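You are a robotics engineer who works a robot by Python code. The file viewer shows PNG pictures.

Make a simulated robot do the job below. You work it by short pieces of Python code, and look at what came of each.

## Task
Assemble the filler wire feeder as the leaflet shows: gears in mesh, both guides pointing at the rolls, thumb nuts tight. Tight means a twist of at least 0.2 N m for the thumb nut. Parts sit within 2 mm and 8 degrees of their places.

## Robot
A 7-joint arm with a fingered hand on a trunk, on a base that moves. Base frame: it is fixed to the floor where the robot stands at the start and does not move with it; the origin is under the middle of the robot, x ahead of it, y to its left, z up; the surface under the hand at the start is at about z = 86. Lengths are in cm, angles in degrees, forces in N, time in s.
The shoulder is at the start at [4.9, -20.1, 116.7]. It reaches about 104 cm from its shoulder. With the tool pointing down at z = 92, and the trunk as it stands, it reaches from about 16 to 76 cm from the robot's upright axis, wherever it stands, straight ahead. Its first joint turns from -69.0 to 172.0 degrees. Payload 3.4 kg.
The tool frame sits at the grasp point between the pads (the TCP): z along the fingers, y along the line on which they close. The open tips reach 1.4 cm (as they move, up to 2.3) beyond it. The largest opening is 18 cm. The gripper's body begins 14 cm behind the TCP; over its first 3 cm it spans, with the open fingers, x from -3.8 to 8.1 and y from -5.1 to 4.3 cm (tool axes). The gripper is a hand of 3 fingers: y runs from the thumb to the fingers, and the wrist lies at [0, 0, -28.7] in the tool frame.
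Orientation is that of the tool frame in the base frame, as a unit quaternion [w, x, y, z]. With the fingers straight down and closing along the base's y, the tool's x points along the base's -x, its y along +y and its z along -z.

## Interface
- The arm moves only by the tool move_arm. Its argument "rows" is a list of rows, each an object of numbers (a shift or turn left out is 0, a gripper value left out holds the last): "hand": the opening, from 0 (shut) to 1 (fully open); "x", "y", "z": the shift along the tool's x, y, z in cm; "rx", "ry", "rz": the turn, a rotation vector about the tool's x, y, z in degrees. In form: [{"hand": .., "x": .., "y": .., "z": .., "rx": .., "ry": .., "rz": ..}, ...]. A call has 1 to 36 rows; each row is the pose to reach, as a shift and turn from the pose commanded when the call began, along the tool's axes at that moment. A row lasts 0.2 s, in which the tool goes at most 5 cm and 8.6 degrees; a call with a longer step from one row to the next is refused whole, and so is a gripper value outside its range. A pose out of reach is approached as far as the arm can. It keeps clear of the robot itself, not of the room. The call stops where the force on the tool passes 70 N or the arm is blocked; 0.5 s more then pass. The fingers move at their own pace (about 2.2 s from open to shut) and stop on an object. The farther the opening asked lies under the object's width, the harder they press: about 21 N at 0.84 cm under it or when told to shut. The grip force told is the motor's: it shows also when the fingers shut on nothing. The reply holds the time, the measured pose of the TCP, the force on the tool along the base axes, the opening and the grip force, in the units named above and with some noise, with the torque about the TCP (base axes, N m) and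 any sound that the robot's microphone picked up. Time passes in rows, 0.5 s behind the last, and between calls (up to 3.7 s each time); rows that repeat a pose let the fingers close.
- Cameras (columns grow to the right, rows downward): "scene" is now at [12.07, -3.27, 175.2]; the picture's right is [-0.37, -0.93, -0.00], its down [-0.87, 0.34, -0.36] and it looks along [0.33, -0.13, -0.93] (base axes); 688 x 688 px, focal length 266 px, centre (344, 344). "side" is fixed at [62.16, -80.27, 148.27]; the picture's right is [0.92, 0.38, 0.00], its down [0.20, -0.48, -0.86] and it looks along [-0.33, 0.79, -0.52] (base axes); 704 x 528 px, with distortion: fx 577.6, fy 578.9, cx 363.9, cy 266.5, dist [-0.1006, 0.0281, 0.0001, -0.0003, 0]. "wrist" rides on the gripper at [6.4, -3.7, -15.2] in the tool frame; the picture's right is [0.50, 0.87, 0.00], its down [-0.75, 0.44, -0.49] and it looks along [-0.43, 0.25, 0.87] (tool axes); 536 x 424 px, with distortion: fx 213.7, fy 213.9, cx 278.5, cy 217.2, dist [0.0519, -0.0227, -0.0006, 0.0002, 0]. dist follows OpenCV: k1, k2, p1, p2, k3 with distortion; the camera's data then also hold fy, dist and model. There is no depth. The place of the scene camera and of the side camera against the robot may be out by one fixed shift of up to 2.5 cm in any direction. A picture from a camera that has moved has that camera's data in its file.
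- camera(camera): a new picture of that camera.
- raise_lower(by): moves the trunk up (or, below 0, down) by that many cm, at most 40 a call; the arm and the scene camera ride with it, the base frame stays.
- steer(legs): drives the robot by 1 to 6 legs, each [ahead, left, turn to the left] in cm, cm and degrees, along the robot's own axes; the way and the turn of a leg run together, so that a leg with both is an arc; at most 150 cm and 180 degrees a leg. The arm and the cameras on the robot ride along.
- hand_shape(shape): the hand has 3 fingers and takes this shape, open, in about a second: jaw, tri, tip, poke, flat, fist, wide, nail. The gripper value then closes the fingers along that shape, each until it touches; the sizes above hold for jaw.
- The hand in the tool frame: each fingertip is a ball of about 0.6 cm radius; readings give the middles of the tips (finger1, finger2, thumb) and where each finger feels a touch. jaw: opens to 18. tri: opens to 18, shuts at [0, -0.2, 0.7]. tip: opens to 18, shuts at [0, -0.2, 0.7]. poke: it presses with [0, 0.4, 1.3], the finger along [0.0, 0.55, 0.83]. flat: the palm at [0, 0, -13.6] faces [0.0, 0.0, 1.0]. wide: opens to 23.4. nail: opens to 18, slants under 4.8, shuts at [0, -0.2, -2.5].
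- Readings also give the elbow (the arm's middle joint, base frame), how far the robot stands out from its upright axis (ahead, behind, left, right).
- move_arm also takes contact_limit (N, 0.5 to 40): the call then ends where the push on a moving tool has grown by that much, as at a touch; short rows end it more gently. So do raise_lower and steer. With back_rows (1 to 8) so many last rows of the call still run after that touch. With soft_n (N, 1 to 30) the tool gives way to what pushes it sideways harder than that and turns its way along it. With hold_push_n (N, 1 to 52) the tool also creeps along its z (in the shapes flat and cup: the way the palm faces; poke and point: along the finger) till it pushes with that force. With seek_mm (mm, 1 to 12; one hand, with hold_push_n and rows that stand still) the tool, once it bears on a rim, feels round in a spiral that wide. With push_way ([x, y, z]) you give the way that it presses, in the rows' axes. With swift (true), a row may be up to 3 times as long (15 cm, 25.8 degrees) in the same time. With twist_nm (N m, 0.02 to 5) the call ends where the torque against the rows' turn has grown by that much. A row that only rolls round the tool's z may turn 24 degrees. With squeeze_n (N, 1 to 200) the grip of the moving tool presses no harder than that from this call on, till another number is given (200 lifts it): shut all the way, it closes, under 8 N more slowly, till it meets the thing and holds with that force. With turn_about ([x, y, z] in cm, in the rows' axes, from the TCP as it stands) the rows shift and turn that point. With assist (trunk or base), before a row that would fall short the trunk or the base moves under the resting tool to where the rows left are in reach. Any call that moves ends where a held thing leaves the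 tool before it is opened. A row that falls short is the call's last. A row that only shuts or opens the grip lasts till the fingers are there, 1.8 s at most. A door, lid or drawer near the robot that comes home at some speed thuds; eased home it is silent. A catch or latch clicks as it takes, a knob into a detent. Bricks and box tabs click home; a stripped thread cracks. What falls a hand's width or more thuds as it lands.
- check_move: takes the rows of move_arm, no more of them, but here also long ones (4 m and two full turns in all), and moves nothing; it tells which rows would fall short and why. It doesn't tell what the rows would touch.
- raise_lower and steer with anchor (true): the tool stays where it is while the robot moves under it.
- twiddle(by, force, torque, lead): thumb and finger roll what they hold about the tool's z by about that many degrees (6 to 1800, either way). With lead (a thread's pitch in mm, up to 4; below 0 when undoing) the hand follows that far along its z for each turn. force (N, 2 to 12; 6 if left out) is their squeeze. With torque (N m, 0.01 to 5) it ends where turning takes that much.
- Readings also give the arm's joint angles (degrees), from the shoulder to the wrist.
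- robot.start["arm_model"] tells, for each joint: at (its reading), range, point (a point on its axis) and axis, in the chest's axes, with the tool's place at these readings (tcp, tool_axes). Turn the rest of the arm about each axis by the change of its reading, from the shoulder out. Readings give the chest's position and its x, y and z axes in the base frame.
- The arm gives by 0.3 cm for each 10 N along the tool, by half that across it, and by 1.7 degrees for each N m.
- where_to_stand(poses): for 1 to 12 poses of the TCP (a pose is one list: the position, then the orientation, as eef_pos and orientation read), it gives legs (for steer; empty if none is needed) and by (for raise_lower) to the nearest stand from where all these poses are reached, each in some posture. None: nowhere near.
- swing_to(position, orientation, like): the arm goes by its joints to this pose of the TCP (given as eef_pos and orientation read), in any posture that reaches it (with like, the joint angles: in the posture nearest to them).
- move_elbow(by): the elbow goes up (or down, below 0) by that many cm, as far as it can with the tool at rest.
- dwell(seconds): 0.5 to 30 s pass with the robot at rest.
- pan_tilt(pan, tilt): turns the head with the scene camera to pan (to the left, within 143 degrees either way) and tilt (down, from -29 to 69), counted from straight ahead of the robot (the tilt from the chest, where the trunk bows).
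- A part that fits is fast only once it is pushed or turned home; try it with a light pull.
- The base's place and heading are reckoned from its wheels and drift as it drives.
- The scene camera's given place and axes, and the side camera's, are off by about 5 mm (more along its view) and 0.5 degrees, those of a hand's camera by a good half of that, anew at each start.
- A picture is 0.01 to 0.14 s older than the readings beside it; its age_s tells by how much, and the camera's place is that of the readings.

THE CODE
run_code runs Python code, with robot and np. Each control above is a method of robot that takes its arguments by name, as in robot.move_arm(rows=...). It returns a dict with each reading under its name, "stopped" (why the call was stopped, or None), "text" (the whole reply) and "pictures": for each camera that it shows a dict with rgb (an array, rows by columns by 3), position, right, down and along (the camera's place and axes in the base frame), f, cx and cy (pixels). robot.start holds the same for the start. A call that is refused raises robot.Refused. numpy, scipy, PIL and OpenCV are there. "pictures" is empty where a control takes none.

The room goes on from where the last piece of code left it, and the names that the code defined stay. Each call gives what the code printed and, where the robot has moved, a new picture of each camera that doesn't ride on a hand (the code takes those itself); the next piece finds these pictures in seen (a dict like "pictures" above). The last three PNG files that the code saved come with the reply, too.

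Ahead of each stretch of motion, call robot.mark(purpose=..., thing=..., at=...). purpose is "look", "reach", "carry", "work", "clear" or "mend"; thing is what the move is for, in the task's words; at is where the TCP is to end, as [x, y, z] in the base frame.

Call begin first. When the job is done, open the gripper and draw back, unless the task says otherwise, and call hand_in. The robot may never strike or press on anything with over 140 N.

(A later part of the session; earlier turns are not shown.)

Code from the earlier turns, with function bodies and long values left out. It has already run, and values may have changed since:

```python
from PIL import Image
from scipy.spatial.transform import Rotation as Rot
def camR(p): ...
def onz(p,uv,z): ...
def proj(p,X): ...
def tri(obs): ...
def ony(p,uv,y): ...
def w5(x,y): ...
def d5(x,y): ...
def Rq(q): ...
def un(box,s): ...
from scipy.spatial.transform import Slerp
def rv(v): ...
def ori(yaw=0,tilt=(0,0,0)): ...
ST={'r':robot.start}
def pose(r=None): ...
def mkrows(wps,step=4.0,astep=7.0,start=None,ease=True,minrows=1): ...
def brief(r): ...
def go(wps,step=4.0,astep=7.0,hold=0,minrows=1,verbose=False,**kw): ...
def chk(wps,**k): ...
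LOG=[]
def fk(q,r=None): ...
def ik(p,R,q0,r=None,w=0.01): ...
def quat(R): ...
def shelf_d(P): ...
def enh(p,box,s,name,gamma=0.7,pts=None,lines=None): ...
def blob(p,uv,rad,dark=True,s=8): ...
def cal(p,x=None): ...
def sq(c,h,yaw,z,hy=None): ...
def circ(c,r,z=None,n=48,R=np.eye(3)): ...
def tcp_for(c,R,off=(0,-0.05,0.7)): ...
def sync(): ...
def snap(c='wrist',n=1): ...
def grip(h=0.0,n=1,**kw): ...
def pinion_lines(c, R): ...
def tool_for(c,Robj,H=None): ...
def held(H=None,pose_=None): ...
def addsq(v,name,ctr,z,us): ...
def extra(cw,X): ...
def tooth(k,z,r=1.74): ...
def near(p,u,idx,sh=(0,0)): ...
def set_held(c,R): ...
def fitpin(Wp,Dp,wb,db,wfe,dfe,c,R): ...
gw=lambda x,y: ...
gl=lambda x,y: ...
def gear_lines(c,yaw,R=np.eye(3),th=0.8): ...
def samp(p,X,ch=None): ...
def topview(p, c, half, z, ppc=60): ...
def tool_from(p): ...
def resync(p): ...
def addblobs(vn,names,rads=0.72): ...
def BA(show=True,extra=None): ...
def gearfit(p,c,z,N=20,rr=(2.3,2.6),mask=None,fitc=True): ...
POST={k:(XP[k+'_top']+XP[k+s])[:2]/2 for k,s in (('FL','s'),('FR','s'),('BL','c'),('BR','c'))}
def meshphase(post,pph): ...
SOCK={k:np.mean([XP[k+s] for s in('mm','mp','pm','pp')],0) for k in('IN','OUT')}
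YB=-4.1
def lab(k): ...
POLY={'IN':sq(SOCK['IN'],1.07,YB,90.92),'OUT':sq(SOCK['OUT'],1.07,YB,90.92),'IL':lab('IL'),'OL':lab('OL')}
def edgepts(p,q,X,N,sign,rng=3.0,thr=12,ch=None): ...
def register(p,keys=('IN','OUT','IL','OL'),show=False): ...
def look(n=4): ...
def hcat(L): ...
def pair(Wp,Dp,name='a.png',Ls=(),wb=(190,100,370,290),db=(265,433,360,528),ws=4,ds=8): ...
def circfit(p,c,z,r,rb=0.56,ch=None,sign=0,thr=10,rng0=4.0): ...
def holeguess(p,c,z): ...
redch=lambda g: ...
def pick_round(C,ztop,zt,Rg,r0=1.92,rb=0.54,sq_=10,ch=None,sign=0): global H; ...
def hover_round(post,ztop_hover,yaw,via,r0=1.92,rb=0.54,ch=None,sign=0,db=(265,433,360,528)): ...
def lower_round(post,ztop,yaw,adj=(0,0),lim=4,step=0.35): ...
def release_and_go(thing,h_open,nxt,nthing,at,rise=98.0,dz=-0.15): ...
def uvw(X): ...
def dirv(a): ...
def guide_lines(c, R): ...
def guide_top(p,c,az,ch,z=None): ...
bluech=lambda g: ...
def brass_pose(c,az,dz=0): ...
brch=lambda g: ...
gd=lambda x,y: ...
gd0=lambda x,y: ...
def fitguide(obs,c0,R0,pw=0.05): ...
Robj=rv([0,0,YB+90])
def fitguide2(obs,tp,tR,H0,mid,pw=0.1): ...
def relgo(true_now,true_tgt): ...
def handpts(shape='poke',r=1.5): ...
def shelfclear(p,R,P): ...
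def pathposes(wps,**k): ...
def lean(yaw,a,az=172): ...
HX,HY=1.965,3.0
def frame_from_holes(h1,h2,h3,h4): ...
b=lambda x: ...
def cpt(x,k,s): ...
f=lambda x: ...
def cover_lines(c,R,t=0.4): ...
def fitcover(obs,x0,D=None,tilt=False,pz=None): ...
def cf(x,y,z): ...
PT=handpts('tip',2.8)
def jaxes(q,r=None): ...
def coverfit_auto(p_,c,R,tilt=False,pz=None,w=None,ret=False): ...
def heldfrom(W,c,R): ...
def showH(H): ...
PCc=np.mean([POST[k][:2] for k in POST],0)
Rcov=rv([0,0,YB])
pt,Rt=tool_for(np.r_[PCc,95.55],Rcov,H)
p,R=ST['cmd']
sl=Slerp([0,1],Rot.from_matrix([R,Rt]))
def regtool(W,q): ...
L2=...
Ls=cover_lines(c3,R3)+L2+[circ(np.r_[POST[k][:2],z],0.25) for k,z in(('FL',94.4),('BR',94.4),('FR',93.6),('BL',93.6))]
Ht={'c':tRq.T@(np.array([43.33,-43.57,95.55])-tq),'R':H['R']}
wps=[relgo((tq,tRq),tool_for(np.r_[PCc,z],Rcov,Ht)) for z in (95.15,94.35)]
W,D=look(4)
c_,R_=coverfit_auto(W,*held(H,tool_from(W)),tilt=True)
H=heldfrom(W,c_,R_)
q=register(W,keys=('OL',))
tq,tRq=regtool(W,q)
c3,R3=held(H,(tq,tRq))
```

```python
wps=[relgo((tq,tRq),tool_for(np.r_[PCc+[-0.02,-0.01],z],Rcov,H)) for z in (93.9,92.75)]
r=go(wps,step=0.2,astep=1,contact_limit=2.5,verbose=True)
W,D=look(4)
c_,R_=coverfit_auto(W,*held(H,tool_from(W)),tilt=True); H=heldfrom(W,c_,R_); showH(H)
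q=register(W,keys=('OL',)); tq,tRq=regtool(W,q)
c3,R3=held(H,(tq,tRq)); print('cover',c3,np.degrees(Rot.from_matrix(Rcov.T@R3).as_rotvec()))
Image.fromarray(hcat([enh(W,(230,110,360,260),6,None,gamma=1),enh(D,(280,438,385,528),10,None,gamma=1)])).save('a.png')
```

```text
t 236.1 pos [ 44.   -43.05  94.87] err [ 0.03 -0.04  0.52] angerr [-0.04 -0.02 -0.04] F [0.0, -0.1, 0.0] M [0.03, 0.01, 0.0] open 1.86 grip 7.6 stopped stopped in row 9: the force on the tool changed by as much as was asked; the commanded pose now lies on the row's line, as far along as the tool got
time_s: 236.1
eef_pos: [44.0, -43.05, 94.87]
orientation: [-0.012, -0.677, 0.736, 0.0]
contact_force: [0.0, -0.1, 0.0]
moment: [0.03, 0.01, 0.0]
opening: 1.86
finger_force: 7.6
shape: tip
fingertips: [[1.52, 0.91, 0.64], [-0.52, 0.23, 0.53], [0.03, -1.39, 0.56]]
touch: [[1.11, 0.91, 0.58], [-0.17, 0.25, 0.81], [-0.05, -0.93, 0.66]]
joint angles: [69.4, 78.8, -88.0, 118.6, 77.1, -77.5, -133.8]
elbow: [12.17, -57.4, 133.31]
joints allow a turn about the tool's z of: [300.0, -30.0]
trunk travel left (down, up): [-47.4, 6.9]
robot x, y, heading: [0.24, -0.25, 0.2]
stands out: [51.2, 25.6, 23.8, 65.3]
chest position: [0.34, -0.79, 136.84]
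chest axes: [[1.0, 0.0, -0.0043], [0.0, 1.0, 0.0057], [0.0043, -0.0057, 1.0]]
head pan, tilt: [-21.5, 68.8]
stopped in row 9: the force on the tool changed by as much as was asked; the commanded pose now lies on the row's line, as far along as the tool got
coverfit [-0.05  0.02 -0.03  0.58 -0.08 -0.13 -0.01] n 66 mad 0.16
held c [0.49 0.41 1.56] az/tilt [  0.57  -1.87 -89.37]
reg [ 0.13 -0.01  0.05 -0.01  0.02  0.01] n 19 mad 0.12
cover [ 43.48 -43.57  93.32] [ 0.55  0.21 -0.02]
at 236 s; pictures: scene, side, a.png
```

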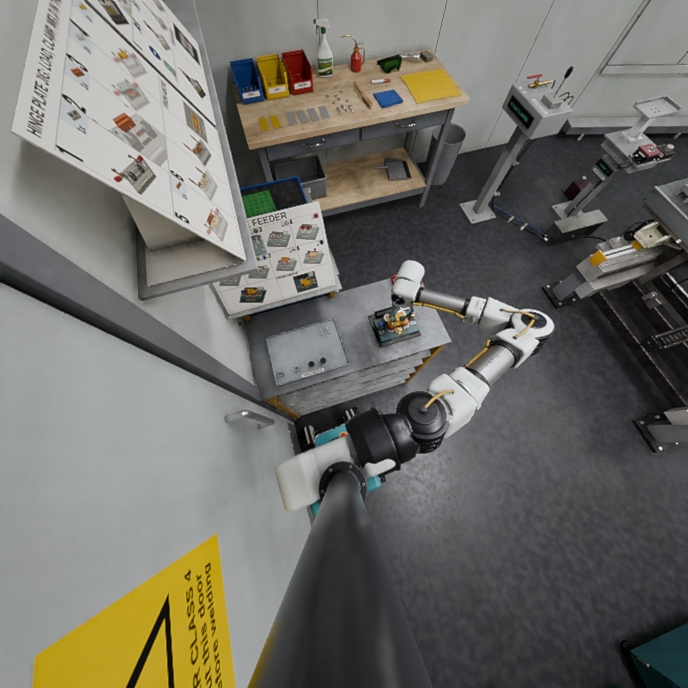

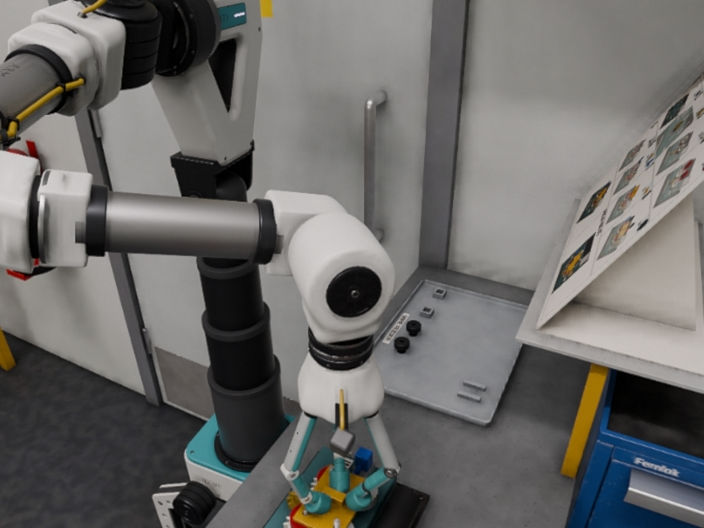

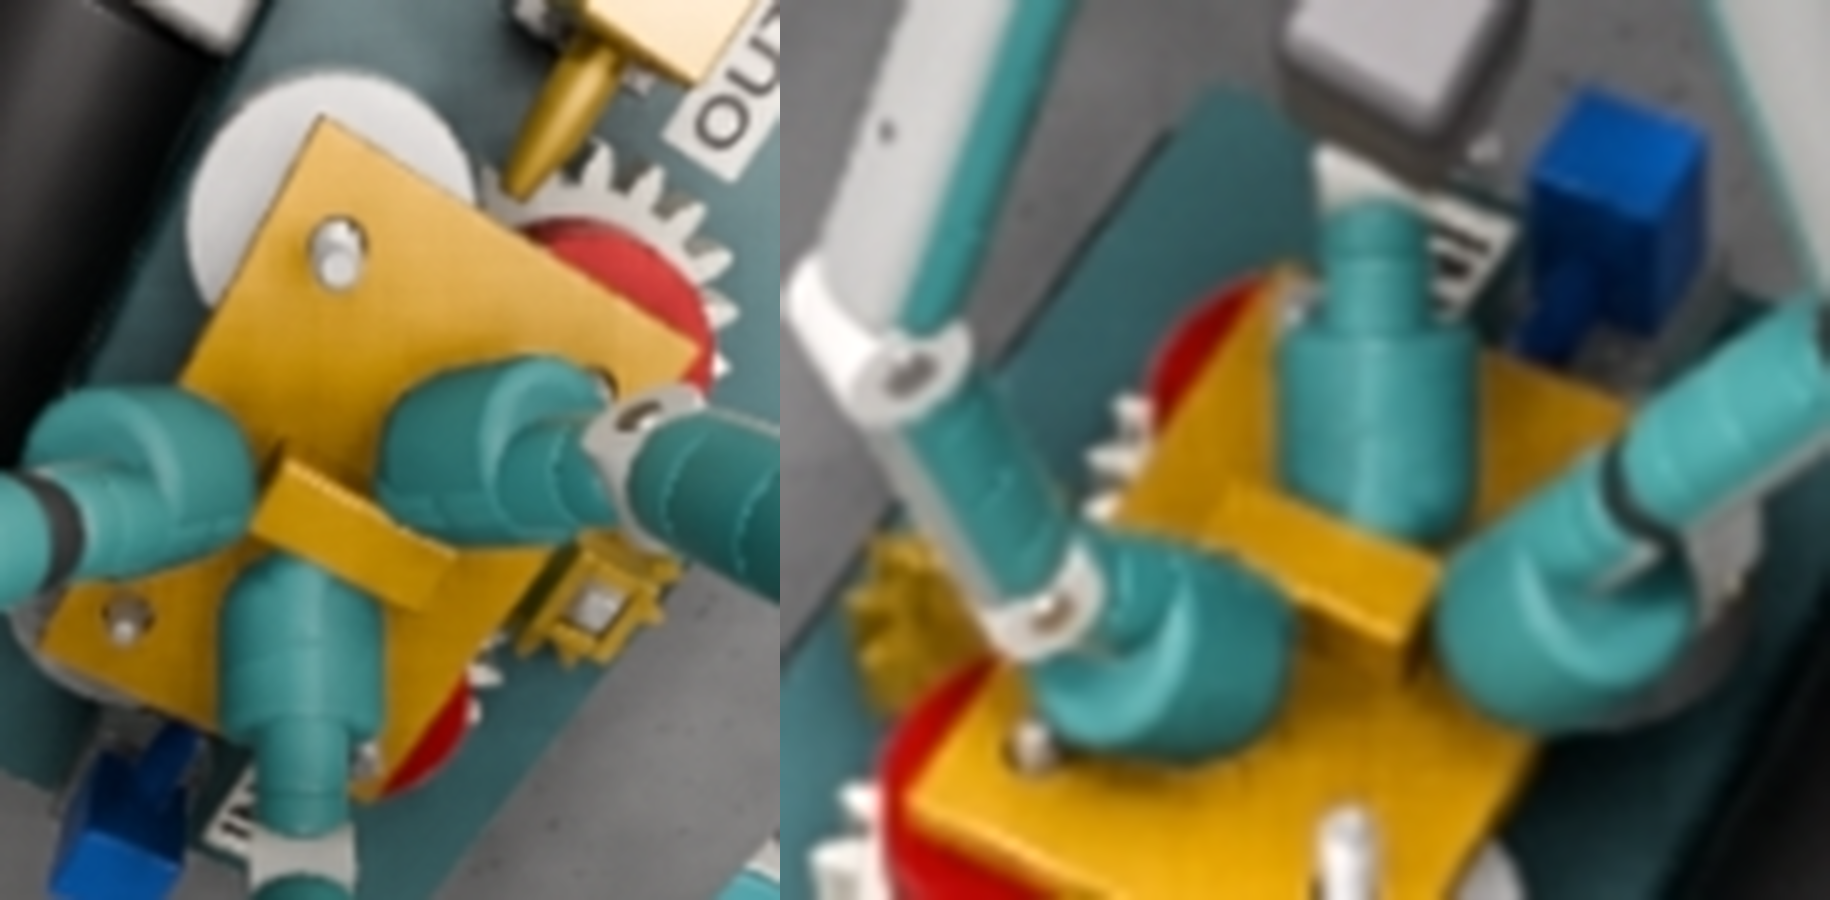

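```python
resync(W); p,R=ST['cmd']
robot.mark(purpose="clear",thing="cover",at=[44.4,-42.0,98.5])
v=dirv(YB)
rows=[]
for h,s,dz in((0.06,0.1,-0.08),(0.12,0.35,-0.08),(0.165,0.6,-0.03),(0.165,0.65,0.1),(0.165,0.65,0.9),(0.165,0.6,2.2),(0.19,0.4,3.6)):
    d=R.T@(s*v+[0,0,dz]); rows.append(dict(hand=h,x=float(d[0]),y=float(d[1]),z=float(d[2])))
r=robot.move_arm(rows=rows); ST['r']=r; ST['hand']=0.19; print(r['text'])
W,D=look(4); resync(W); Wcov=W
q=register(W,keys=('OL',))
c_,R_=coverfit_auto(W,np.r_[PCc,93.15],Rcov,tilt=True); H=heldfrom(W,c_,R_); tq,tRq=regtool(W,q)
c3,R3=held(H,(tq,tRq)); print('cover',c3,np.degrees(Rot.from_matrix(Rcov.T@R3).as_rotvec()))
Image.fromarray(hcat([enh(W,(230,100,360,250),6,None,gamma=1),enh(D,(280,438,385,528),10,None,gamma=1,lines=[proj(cal(D),l) for l in cover_lines(np.r_[PCc,93.15],Rcov)])])).save('a.png')
```

```text
tool [ 44.09 -43.05  94.91] [ 44.   -43.05  94.87]
time_s: 238.1
eef_pos: [44.36, -43.03, 98.37]
orientation: [-0.011, -0.677, 0.736, -0.001]
contact_force: [0.8, 0.2, -0.2]
moment: [-0.01, -0.01, 0.0]
opening: 3.46
finger_force: 0.0
shape: tip
fingertips: [[1.97, 1.11, 0.75], [-2.03, 1.15, 0.66], [0.07, -2.33, 0.7]]
joint angles: [71.8, 79.5, -85.1, 119.9, 80.1, -81.8, -134.1]
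elbow: [12.0, -57.25, 134.12]
joints allow a turn about the tool's z of: [300.0, -30.0]
trunk travel left (down, up): [-47.4, 6.9]
robot x, y, heading: [0.24, -0.25, 0.2]
stands out: [52.0, 25.6, 23.8, 65.5]
chest position: [0.35, -0.79, 136.84]
chest axes: [[1.0, 0.0001, -0.0043], [0.0, 1.0, 0.0058], [0.0043, -0.0058, 1.0]]
head pan, tilt: [-21.5, 68.8]
tool [ 44.36 -42.92  98.43] [ 44.36 -43.03  98.37]
reg [ 0.03 -0.04  0.    0.02  0.02 -0.  ] n 24 mad 0.22
coverfit [ 0.07  0.07  0.16  0.58  0.34  0.05 -0.02] n 74 mad 0.18
cover [ 43.53 -43.56  93.28] [0.56 0.34 0.06]
at 238 s; pictures: scene, side, a.png
```

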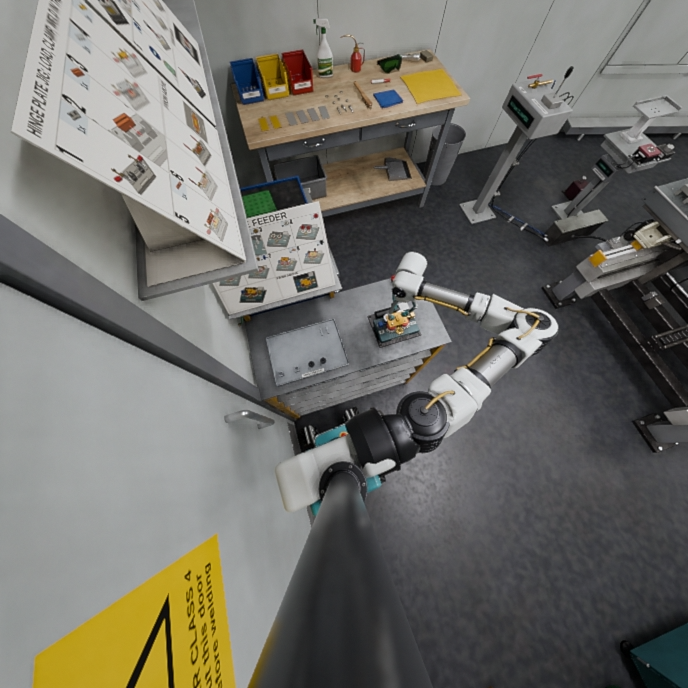

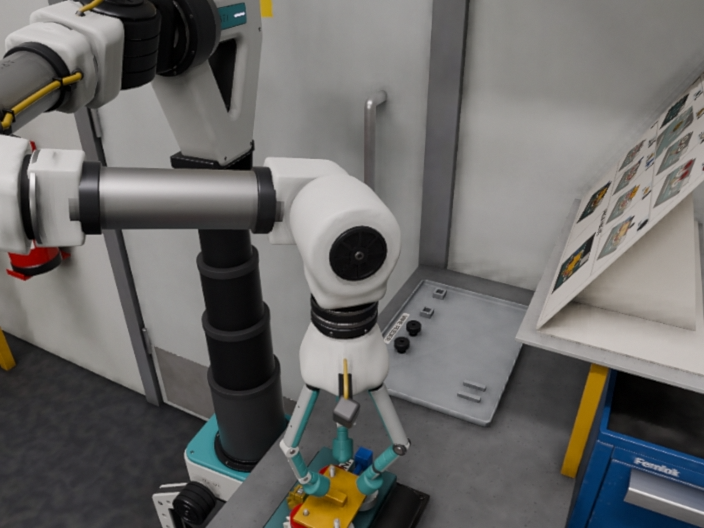

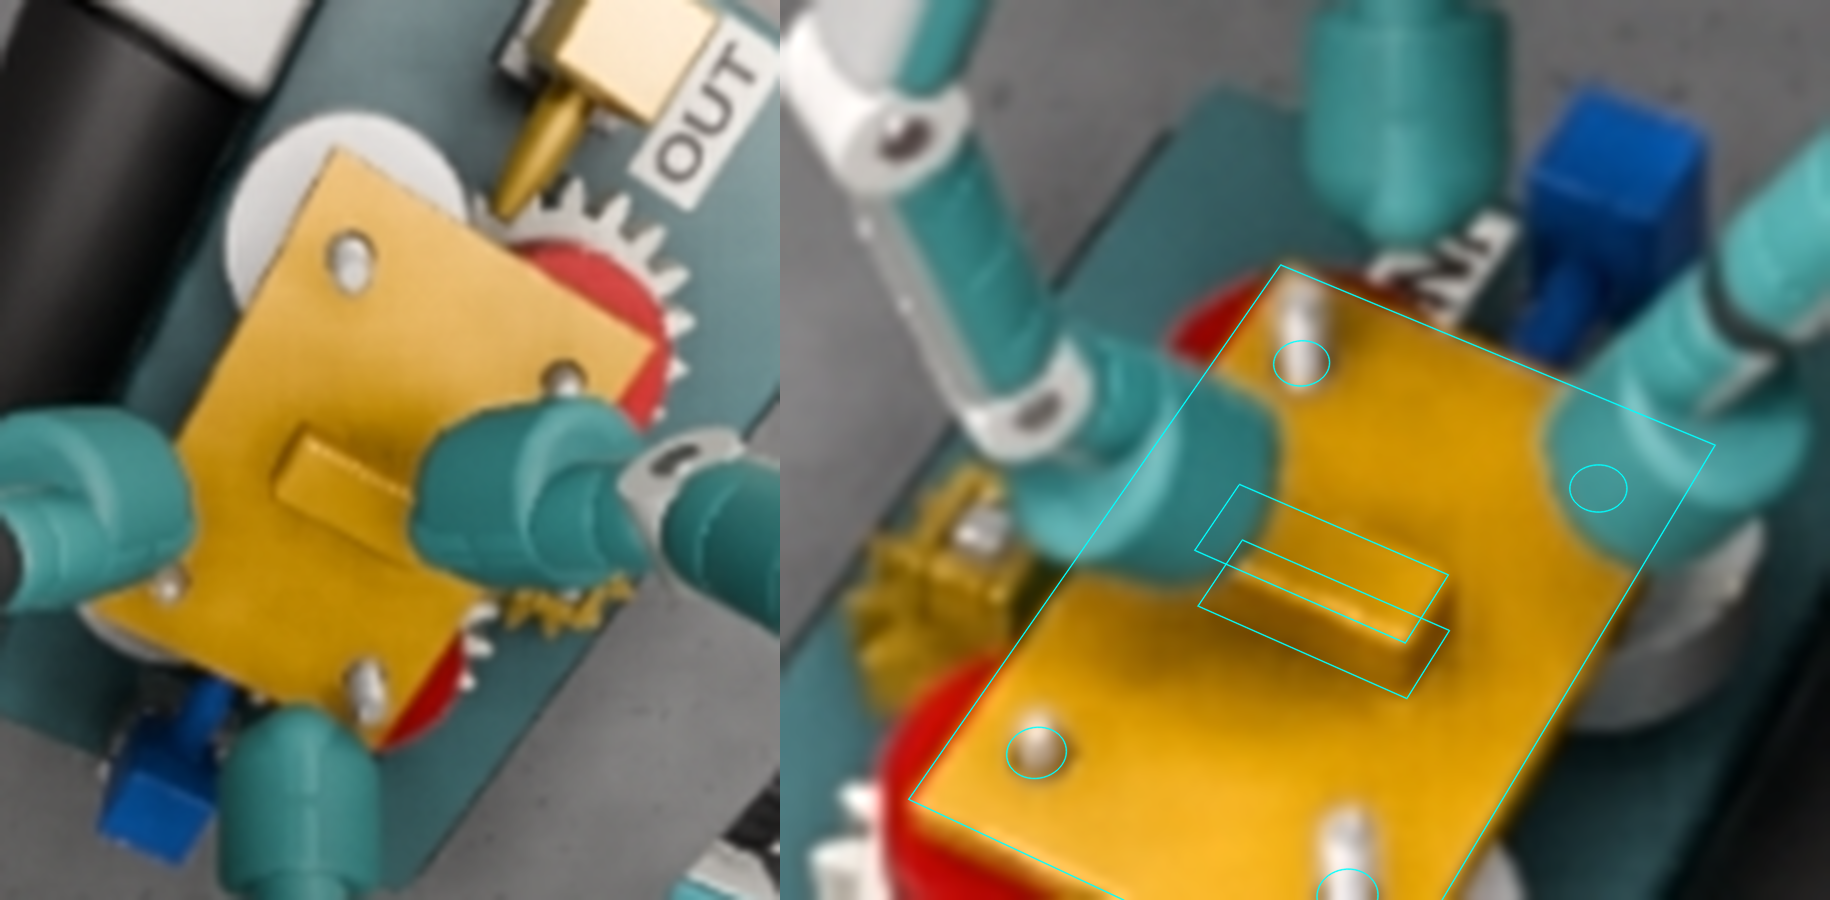

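```python
N1=np.array([39.13,-7.86,88.45]); N2=np.array([39.47,-2.69,88.45])
Ls=[]
for n in (N1,N2): Ls+=[circ(n,1.3),circ(n,1.3,87.5),circ(n,0.65,86.3),circ(n,0.28)]
Dm=snap('side',8)
b1=(385,312,430,362)
w_=[p_ for p_ in LOG if p_['cam']=='wrist' and np.linalg.norm(p_['position'][:2]-[37,17])<2][-1]
print(proj(cal(w_),[N1,N2]))
u0,v0=proj(cal(w_),(N1+N2)/2)[0].astype(int); b2=(u0-28,v0-38,u0+28,v0+28)
Image.fromarray(hcat([enh(Dm,b1,16,None,gamma=0.55,lines=[proj(cal(Dm),l) for l in Ls]),enh(w_,b2,12,None,gamma=0.55,lines=[proj(cal(w_),l) for l in Ls])])).save('a.png')
```

```text
[[215.3  305.42]
 [230.65 280.17]]
at 238 s; pictures: a.png
```

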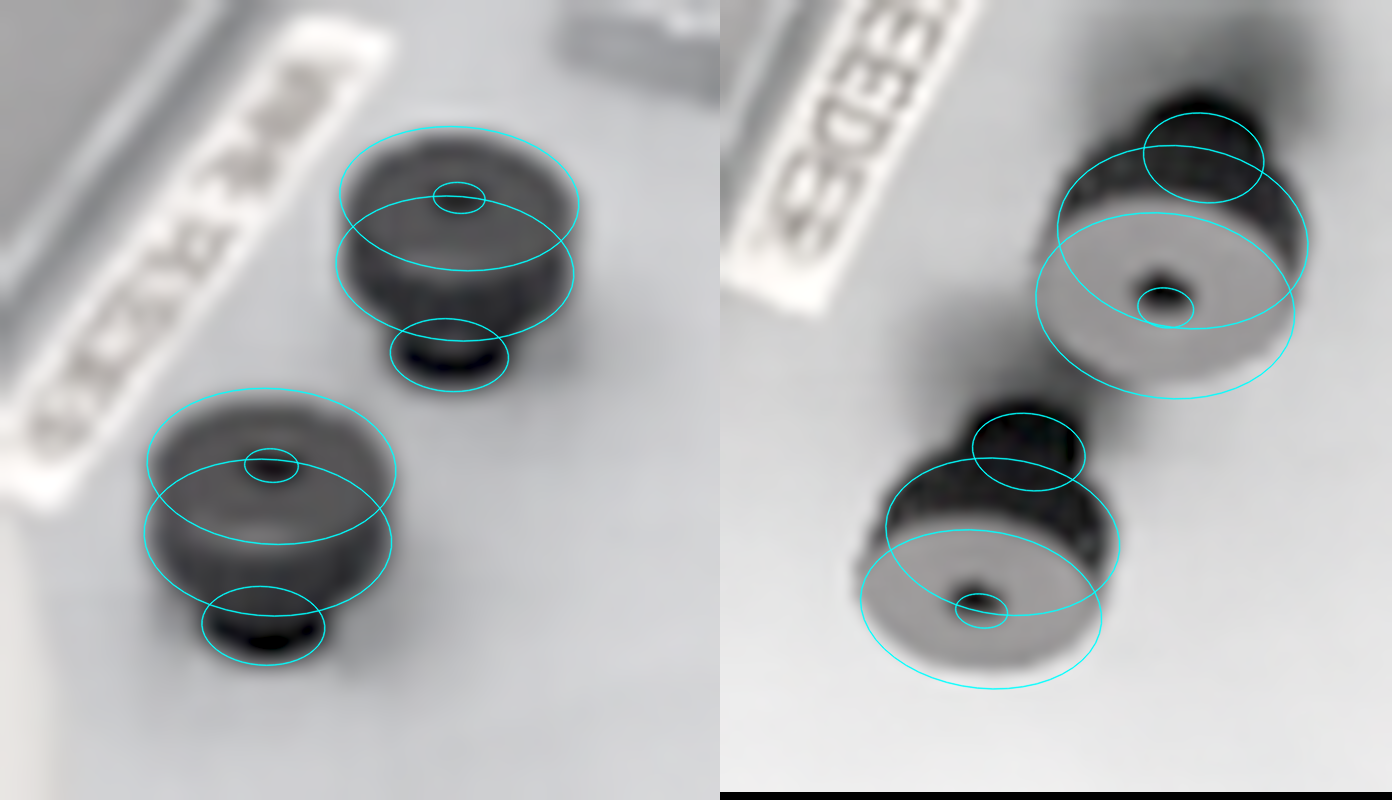

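```python
PSI=102
robot.mark(purpose="reach",thing="thumb nut",at=[39.1,-7.9,88.7])
Rg=ori(PSI)
wps=[(np.array([42.5,-31,98.2]),ori(92)),(np.array([39.6,-12,93.0]),Rg),(np.r_[N1[:2],90.6],Rg,0.2)]
chk(wps,step=3.8)
r=go(wps,step=3.8,hold=1,verbose=True)
W,D=look(4); resync(W)
gray=lambda g:g.mean(2)
def nutfit(p_,c,z,r0=1.3,rb=0.28):
    q_=cal(p_); th=np.radians(np.arange(0,360,6.)); N=np.c_[np.cos(th),np.sin(th),0*th]
    u=blob(p_,proj(q_,np.r_[c[:2],z])[0],6); return onz(q_,u,z),u
Ls=[circ(N1,1.3),circ(N1,1.3,87.5),circ(N1,0.65,86.3),circ(N1,0.28)]
pair(W,D,'a.png',Ls,wb=(240,150,320,230),db=(375,305,435,365),ws=10,ds=13)
```

```text
11 every row is in reach
fingertips at the last pose, as now bent (base frame): [[38.4, -10.2, 89.7], [37.6, -6.3, 89.7], [41.4, -7.6, 89.7]]
t 241.0 pos [39.22 -8.17 90.73] err [ 0.09 -0.31  0.13] angerr [-0.25  0.06 -0.07] F [-0.2, -0.8, -0.2] M [0.01, 0.02, 0.01] open 3.64 grip 0.0 stopped None
time_s: 241.0
eef_pos: [39.22, -8.17, 90.73]
orientation: [0.002, 0.777, -0.63, 0.001]
contact_force: [-0.2, -0.8, -0.2]
moment: [0.01, 0.02, 0.01]
opening: 3.64
finger_force: 0.0
shape: tip
fingertips: [[2.05, 1.2, 0.74], [-2.13, 1.24, 0.68], [-0.05, -2.43, 0.7]]
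joint angles: [64.9, 41.2, -94.4, 130.5, 61.8, -87.1, -101.0]
elbow: [29.82, -42.76, 122.91]
joints allow a turn about the tool's z of: [290.0, -90.0]
trunk travel left (down, up): [-47.4, 6.9]
robot x, y, heading: [0.24, -0.25, 0.2]
stands out: [46.8, 25.6, 23.8, 50.4]
chest position: [0.44, -0.58, 136.54]
chest axes: [[1.0, 0.0001, -0.0051], [-0.0001, 1.0, 0.0036], [0.0051, -0.0036, 1.0]]
head pan, tilt: [-21.5, 68.8]
tool [39.26 -8.1  90.69] [39.22 -8.17 90.73]
at 241 s; pictures: scene, side, a.png
```

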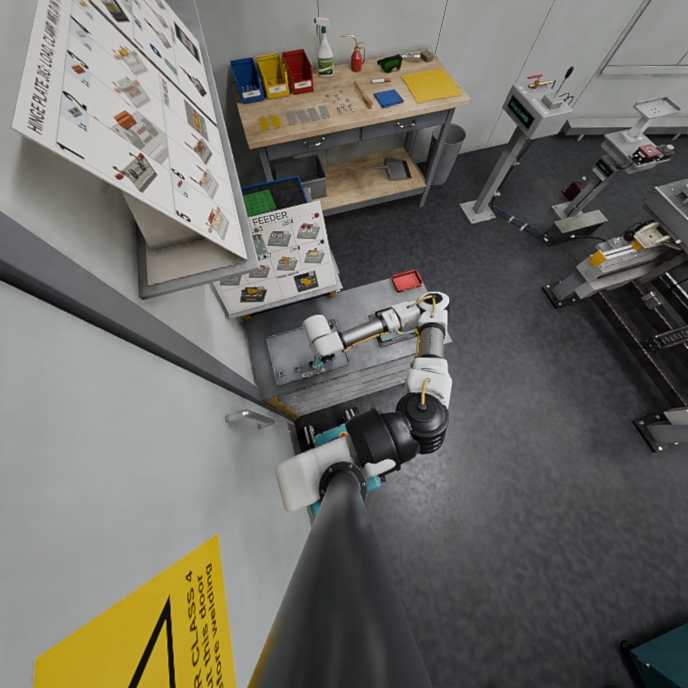

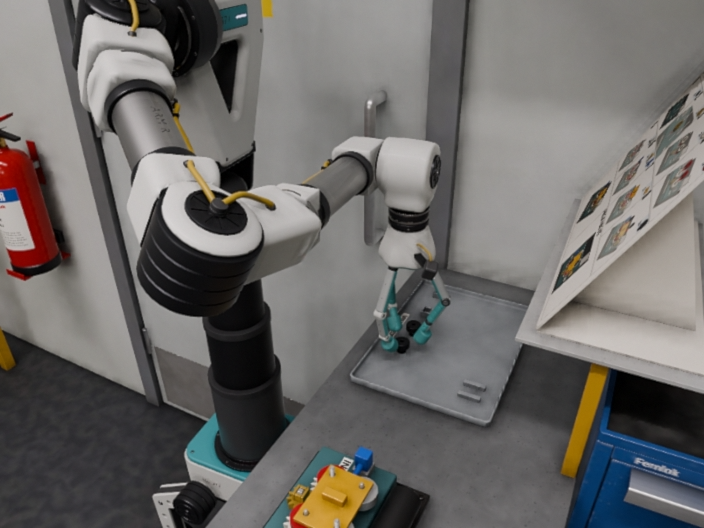

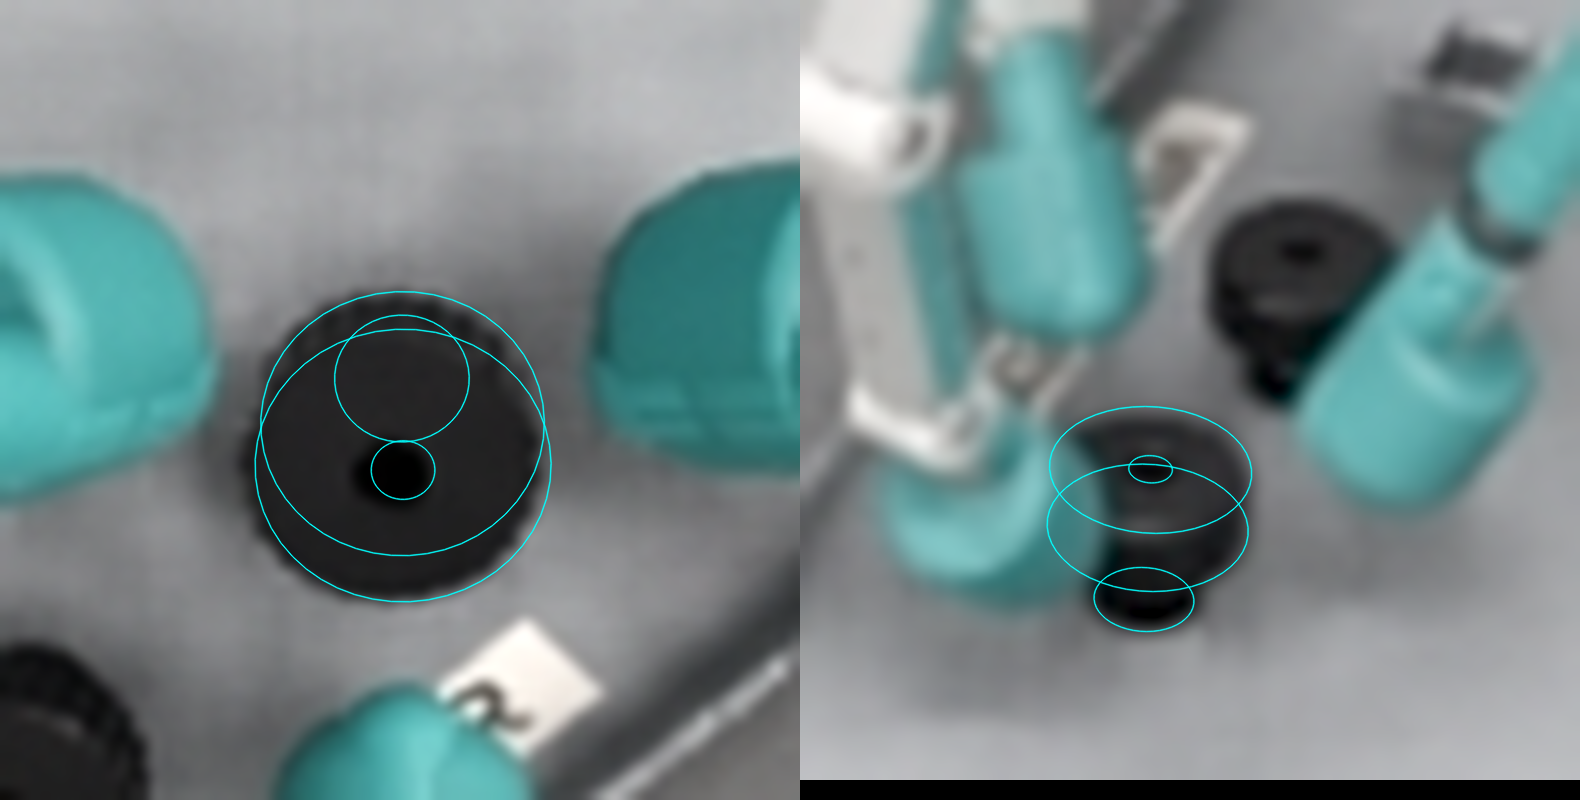

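```python
def nutpos(p_,c,z):
    q_=cal(p_); u=blob(p_,proj(q_,np.r_[c[:2],z])[0],6); return onz(q_,u,z)
def nut_pick(W,N,ztop=88.42,zt=88.72,psi=PSI):
    global H
    n=nutpos(W,N,ztop); tp,tR=tool_from(W); Rg=ori(psi)
    off=ST['cmd'][0]-tp; print('nut',n,'cmd-cam',off)
    tg=np.r_[n[:2],zt]-Rg@[0,-0.03,0]+off*[1,1,0]
    r=go([(tg+[0,0,1.2],Rg),(tg,Rg)],step=0.45,contact_limit=3,hold=1)
    Wt=snap('wrist',4); tp,tR=tool_from(Wt); n=nutpos(Wt,n,ztop); l=tR.T@(n-tp); print('nut in tool',l)
    if r['stopped'] or np.linalg.norm(l[:2]-[0,-0.03])>0.17: print('NOT CLOSING'); return Wt,False
    r=grip(0,2,squeeze_n=8)
    Wt=snap('wrist',4); resync(Wt); tp,tR=tool_from(Wt); n=nutpos(Wt,n,ztop); H={'c':tR.T@(n-tp),'R':tR.T}; print('held',H['c']); return Wt,True
W,ok=nut_pick(W,N1); D=snap('side',3)
n=held(H,tool_from(W))[0] if ok else N1
pair(W,D,'a.png',[circ(n,1.3),circ(n,1.3,n[2]-.95),circ(n,0.65,n[2]-2.15),circ(n,0.32)],wb=(240,160,320,240),db=(375,310,435,370),ws=10,ds=13)
```

```text
nut [39.16 -7.75 88.42] cmd-cam [-0.02 -0.03  0.02]
t 243.1 pos [38.95 -7.68 88.44] err [-0.16  0.11 -0.28] angerr [-0.09  0.07 -0.07] F [-0.4, 0.3, 0.2] M [-0.03, 0.0, 0.02] open 3.64 grip 0.0 stopped None
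nut in tool [-0.01 -0.17  0.17]
t 244.5 pos [38.95 -7.7  88.44] err [-0.16  0.09 -0.28] angerr [-0.09  0.07 -0.07] F [1.3, 0.8, 0.0] M [0.03, -0.03, 0.0] open 2.41 grip 8.4 stopped None
[[1.41, 0.85, 0.72], [-1.35, 0.87, 0.68], [0.01, -1.74, 0.61]] ['touch: [[1.07, 0.62, 0.71], [-0.95, 0.62, 0.69], [-0.05, -1.33, 0.59]]']
tool [39.   -7.78 88.58] [38.95 -7.7  88.44]
held [-0.05 -0.12  0.16]
at 245 s; pictures: scene, side, a.png
```

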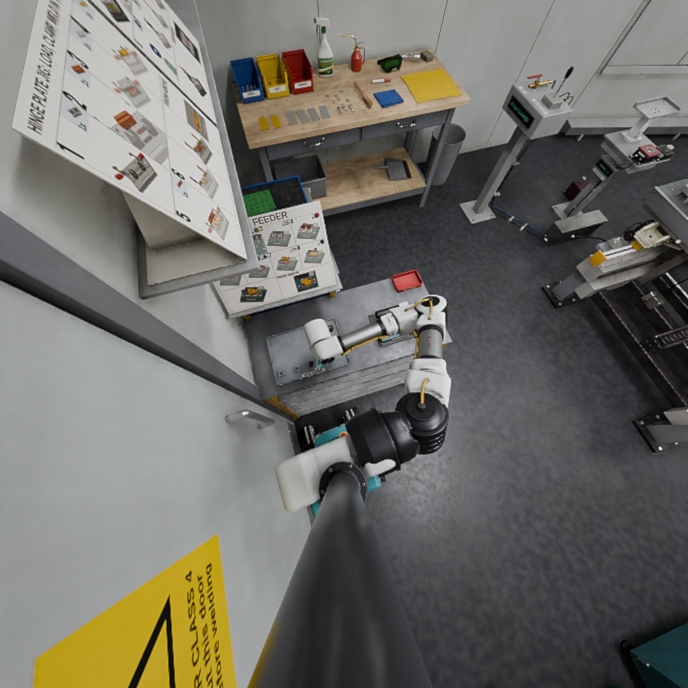

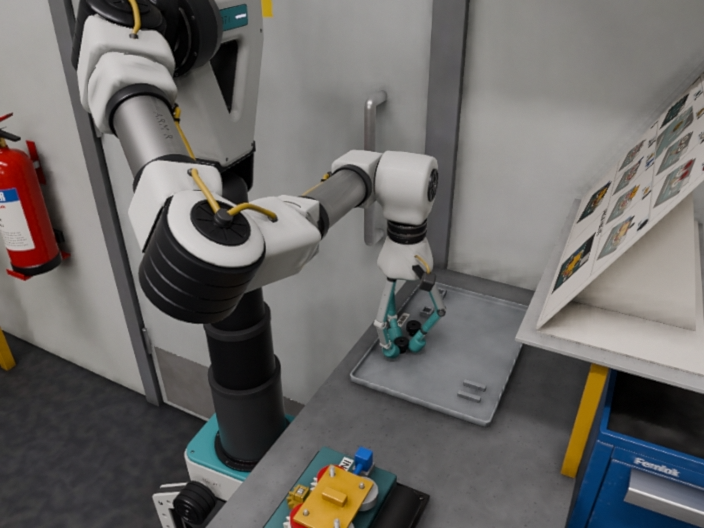

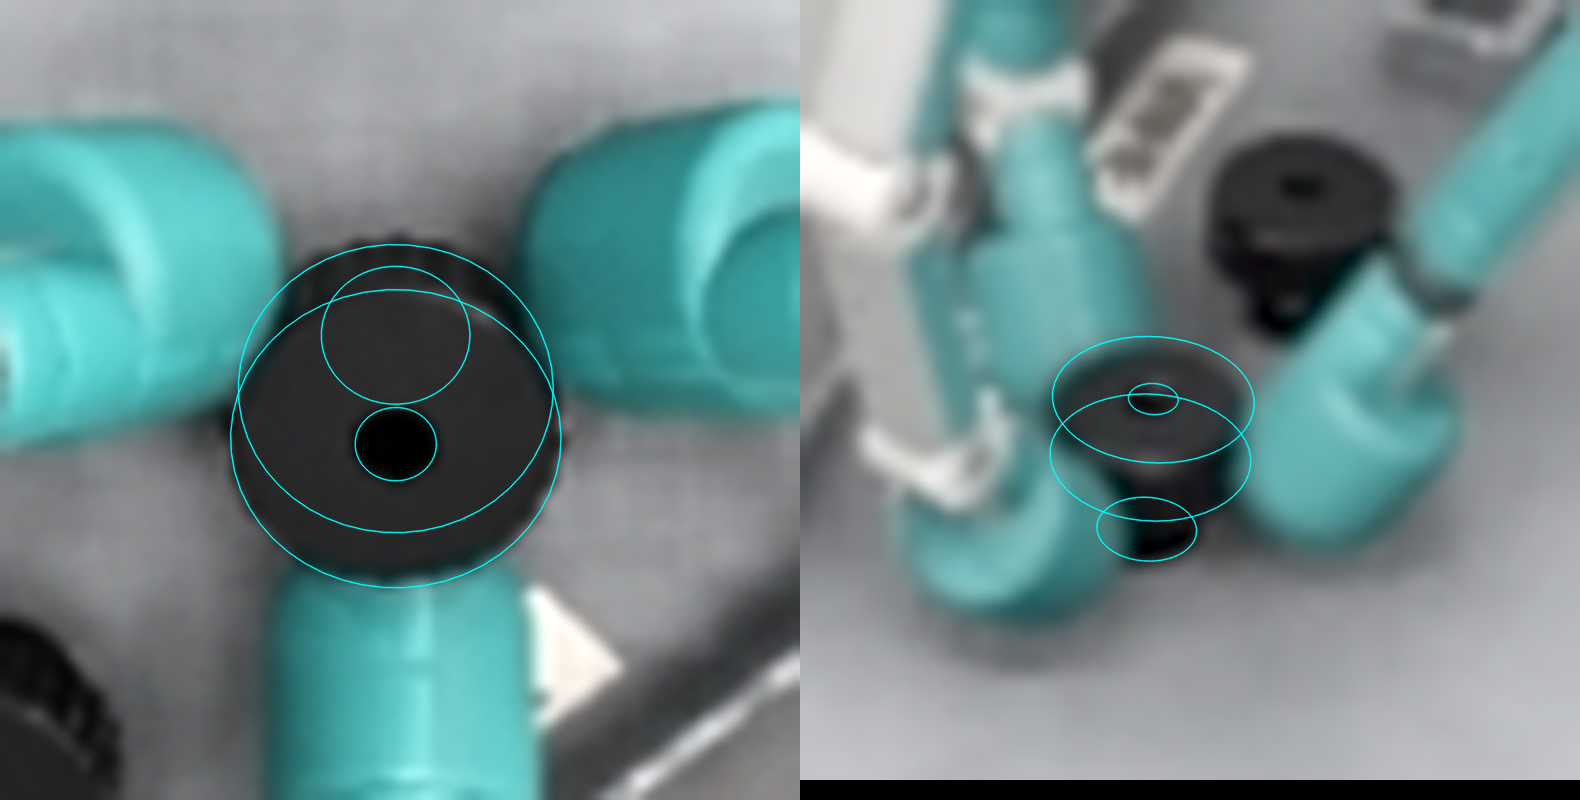

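```python
H['c']=np.array([-0.01,-0.1,0.16])
def nut_hover(post,psi,via):
    p,R=ST['cmd']; Rh=ori(psi); ph=np.r_[POST[post][:2],97.15]-Rh@H['c']
    robot.mark(purpose="carry",thing="thumb nut",at=list((ph-[0,0,0.8]).round(1)))
    wps=[(p+[0,-0.2,2.5],R)]+via+[(ph+[-0.1,1.5,0.9],Rh),(ph,Rh)]
    chk(wps,step=3.6)
    r=go(wps,step=3.6,hold=2); print(r['joint angles'],r['fingertips'],r['text'].count('touch'))
    return look(4)
W,D=nut_hover('BR',PSI,[(np.array([41,-22,96.0]),ori(PSI)),(np.array([43.5,-34,98.6]),ori(PSI))])
resync(W)
q=register(W,keys=('OL',)); tq,tRq=regtool(W,q)
n=nutpos(q,tq+tRq@H['c'],(tq+tRq@H['c'])[2]); print('nut',n,'pred',tq+tRq@H['c'],'stud',POST['BR'])
Ls=[circ(n,1.3),circ(n,1.3,n[2]-.95),circ(n,0.65,n[2]-2.15),circ(n,0.32)]+cover_lines(np.r_[PCc,93.2],Rcov)+[circ(np.r_[POST[k][:2],z],0.25) for k,z in(('FL',94.4),('BR',94.4),('FR',93.6),('BL',93.6))]+[POLY['OL']]
Image.fromarray(hcat([enh(W,(215,110,355,260),6,None,gamma=0.8,lines=[proj(cal(q),l) for l in Ls]),enh(D,(290,448,380,528),10,None,gamma=0.8,lines=[proj(cal(D),l) for l in Ls])])).save('a.png')
```

```text
13 every row is in reach
fingertips at the last pose, as now bent (base frame): [[44.8, -48.2, 96.4], [44.2, -45.5, 96.4], [46.9, -46.3, 96.5]]
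t 247.8 pos [ 45.12 -46.64  97.09] err [-0.02  0.08 -0.22] angerr [ 0.02 -0.16 -0.07] F [0.0, 0.5, 0.2] M [0.0, -0.02, 0.03] open 2.39 grip 8.2 stopped None
[68.6, 81.0, -83.6, 114.7, 80.2, -77.8, -157.3] [[1.41, 0.85, 0.72], [-1.31, 0.8, 0.72], [0.01, -1.74, 0.61]] 1
tool [ 45.21 -46.73  97.14] [ 45.12 -46.64  97.09]
reg [ 0.05 -0.02 -0.02  0.01  0.03  0.  ] n 10 mad 0.11
nut [ 45.32 -46.72  96.99] pred [ 45.29 -46.76  96.99] stud [ 45.24 -46.69]
at 248 s; pictures: scene, side, a.png
```

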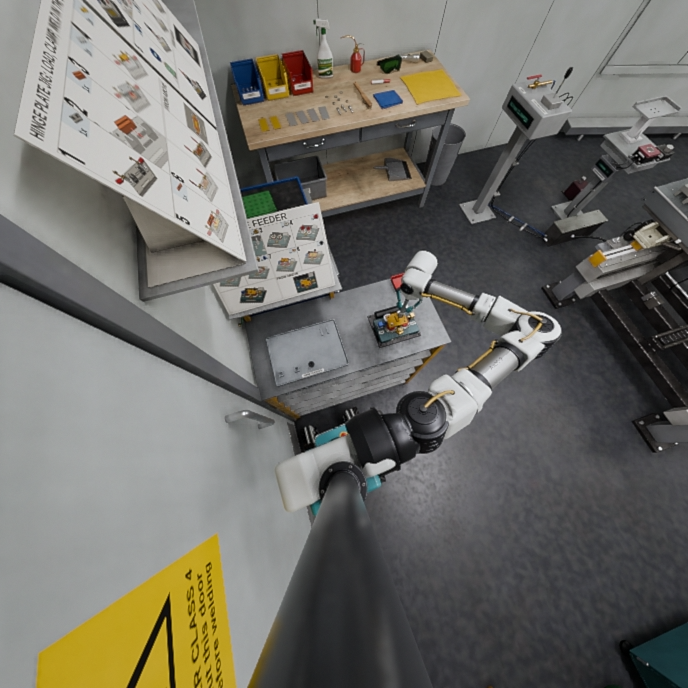

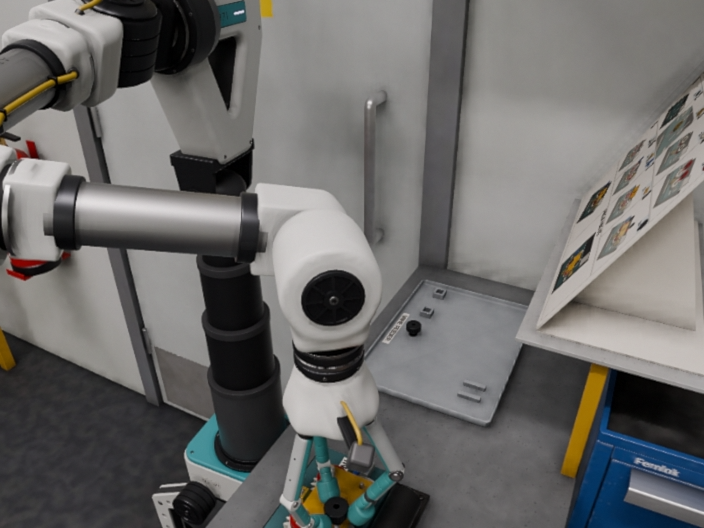

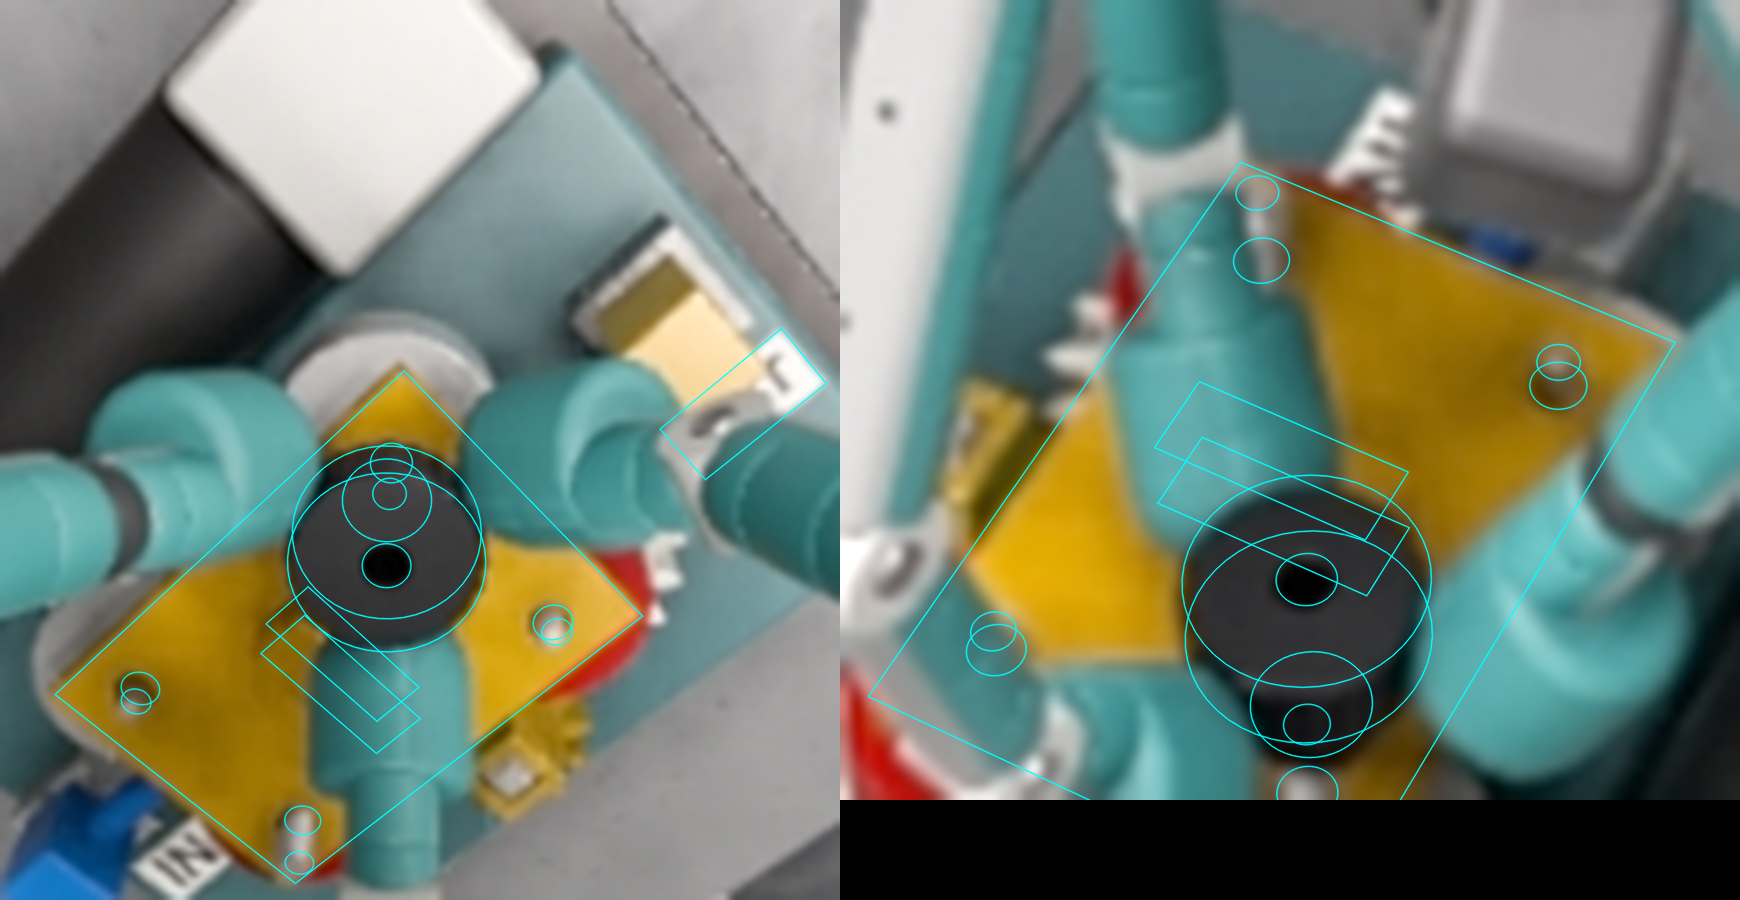

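```python
p,R=ST['cmd']; z0=p[2]; ntop0=n[2]
r=go([(p+[0,0.01,-2.0],R)],step=0.2,contact_limit=3,verbose=True)
W,D=look(4); resync(W); print('went down',z0-ST['cmd'][0][2],'nut bottom',ntop0-2.15-(z0-ST['cmd'][0][2]))
Image.fromarray(hcat([enh(W,(215,110,355,260),6,None,gamma=0.8),enh(D,(290,448,380,528),10,None,gamma=0.8)])).save('a.png')
```

```text
t 249.5 pos [ 45.37 -46.67  96.57] err [0.2  0.01 1.45] angerr [-0.03 -0.05 -0.  ] F [-0.2, -0.3, -0.1] M [-0.01, 0.0, -0.01] open 2.42 grip 8.6 stopped stopped in row 6: the force on the tool changed by as much as was asked; the commanded pose now lies on the row's line, as far along as the tool got
time_s: 249.5
eef_pos: [45.37, -46.67, 96.57]
orientation: [-0.001, 0.777, -0.63, 0.001]
contact_force: [-0.2, -0.3, -0.1]
moment: [-0.01, 0.0, -0.01]
opening: 2.42
finger_force: 8.6
shape: tip
fingertips: [[1.41, 0.85, 0.72], [-1.31, 0.8, 0.72], [0.01, -1.74, 0.61]]
touch: [[1.13, 0.59, 0.69], [-1.05, 0.61, 0.74], [0.02, -1.31, 0.67]]
joint angles: [68.2, 80.6, -83.7, 114.3, 79.9, -77.5, -157.3]
elbow: [11.12, -57.43, 133.71]
joints allow a turn about the tool's z of: [330.0, -10.0]
trunk travel left (down, up): [-47.7, 6.5]
robot x, y, heading: [0.24, -0.25, 0.2]
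stands out: [52.5, 25.6, 23.8, 65.6]
chest position: [0.33, -0.78, 136.98]
chest axes: [[1.0, 0.0, -0.004], [0.0, 1.0, 0.0058], [0.004, -0.0058, 1.0]]
head pan, tilt: [-21.5, 68.8]
stopped in row 6: the force on the tool changed by as much as was asked; the commanded pose now lies on the row's line, as far along as the tool got
tool [ 45.31 -46.64  96.67] [ 45.37 -46.67  96.57]
went down 0.4978782645107458 nut bottom 94.34128365268644
at 249 s; pictures: scene, side, a.png
```

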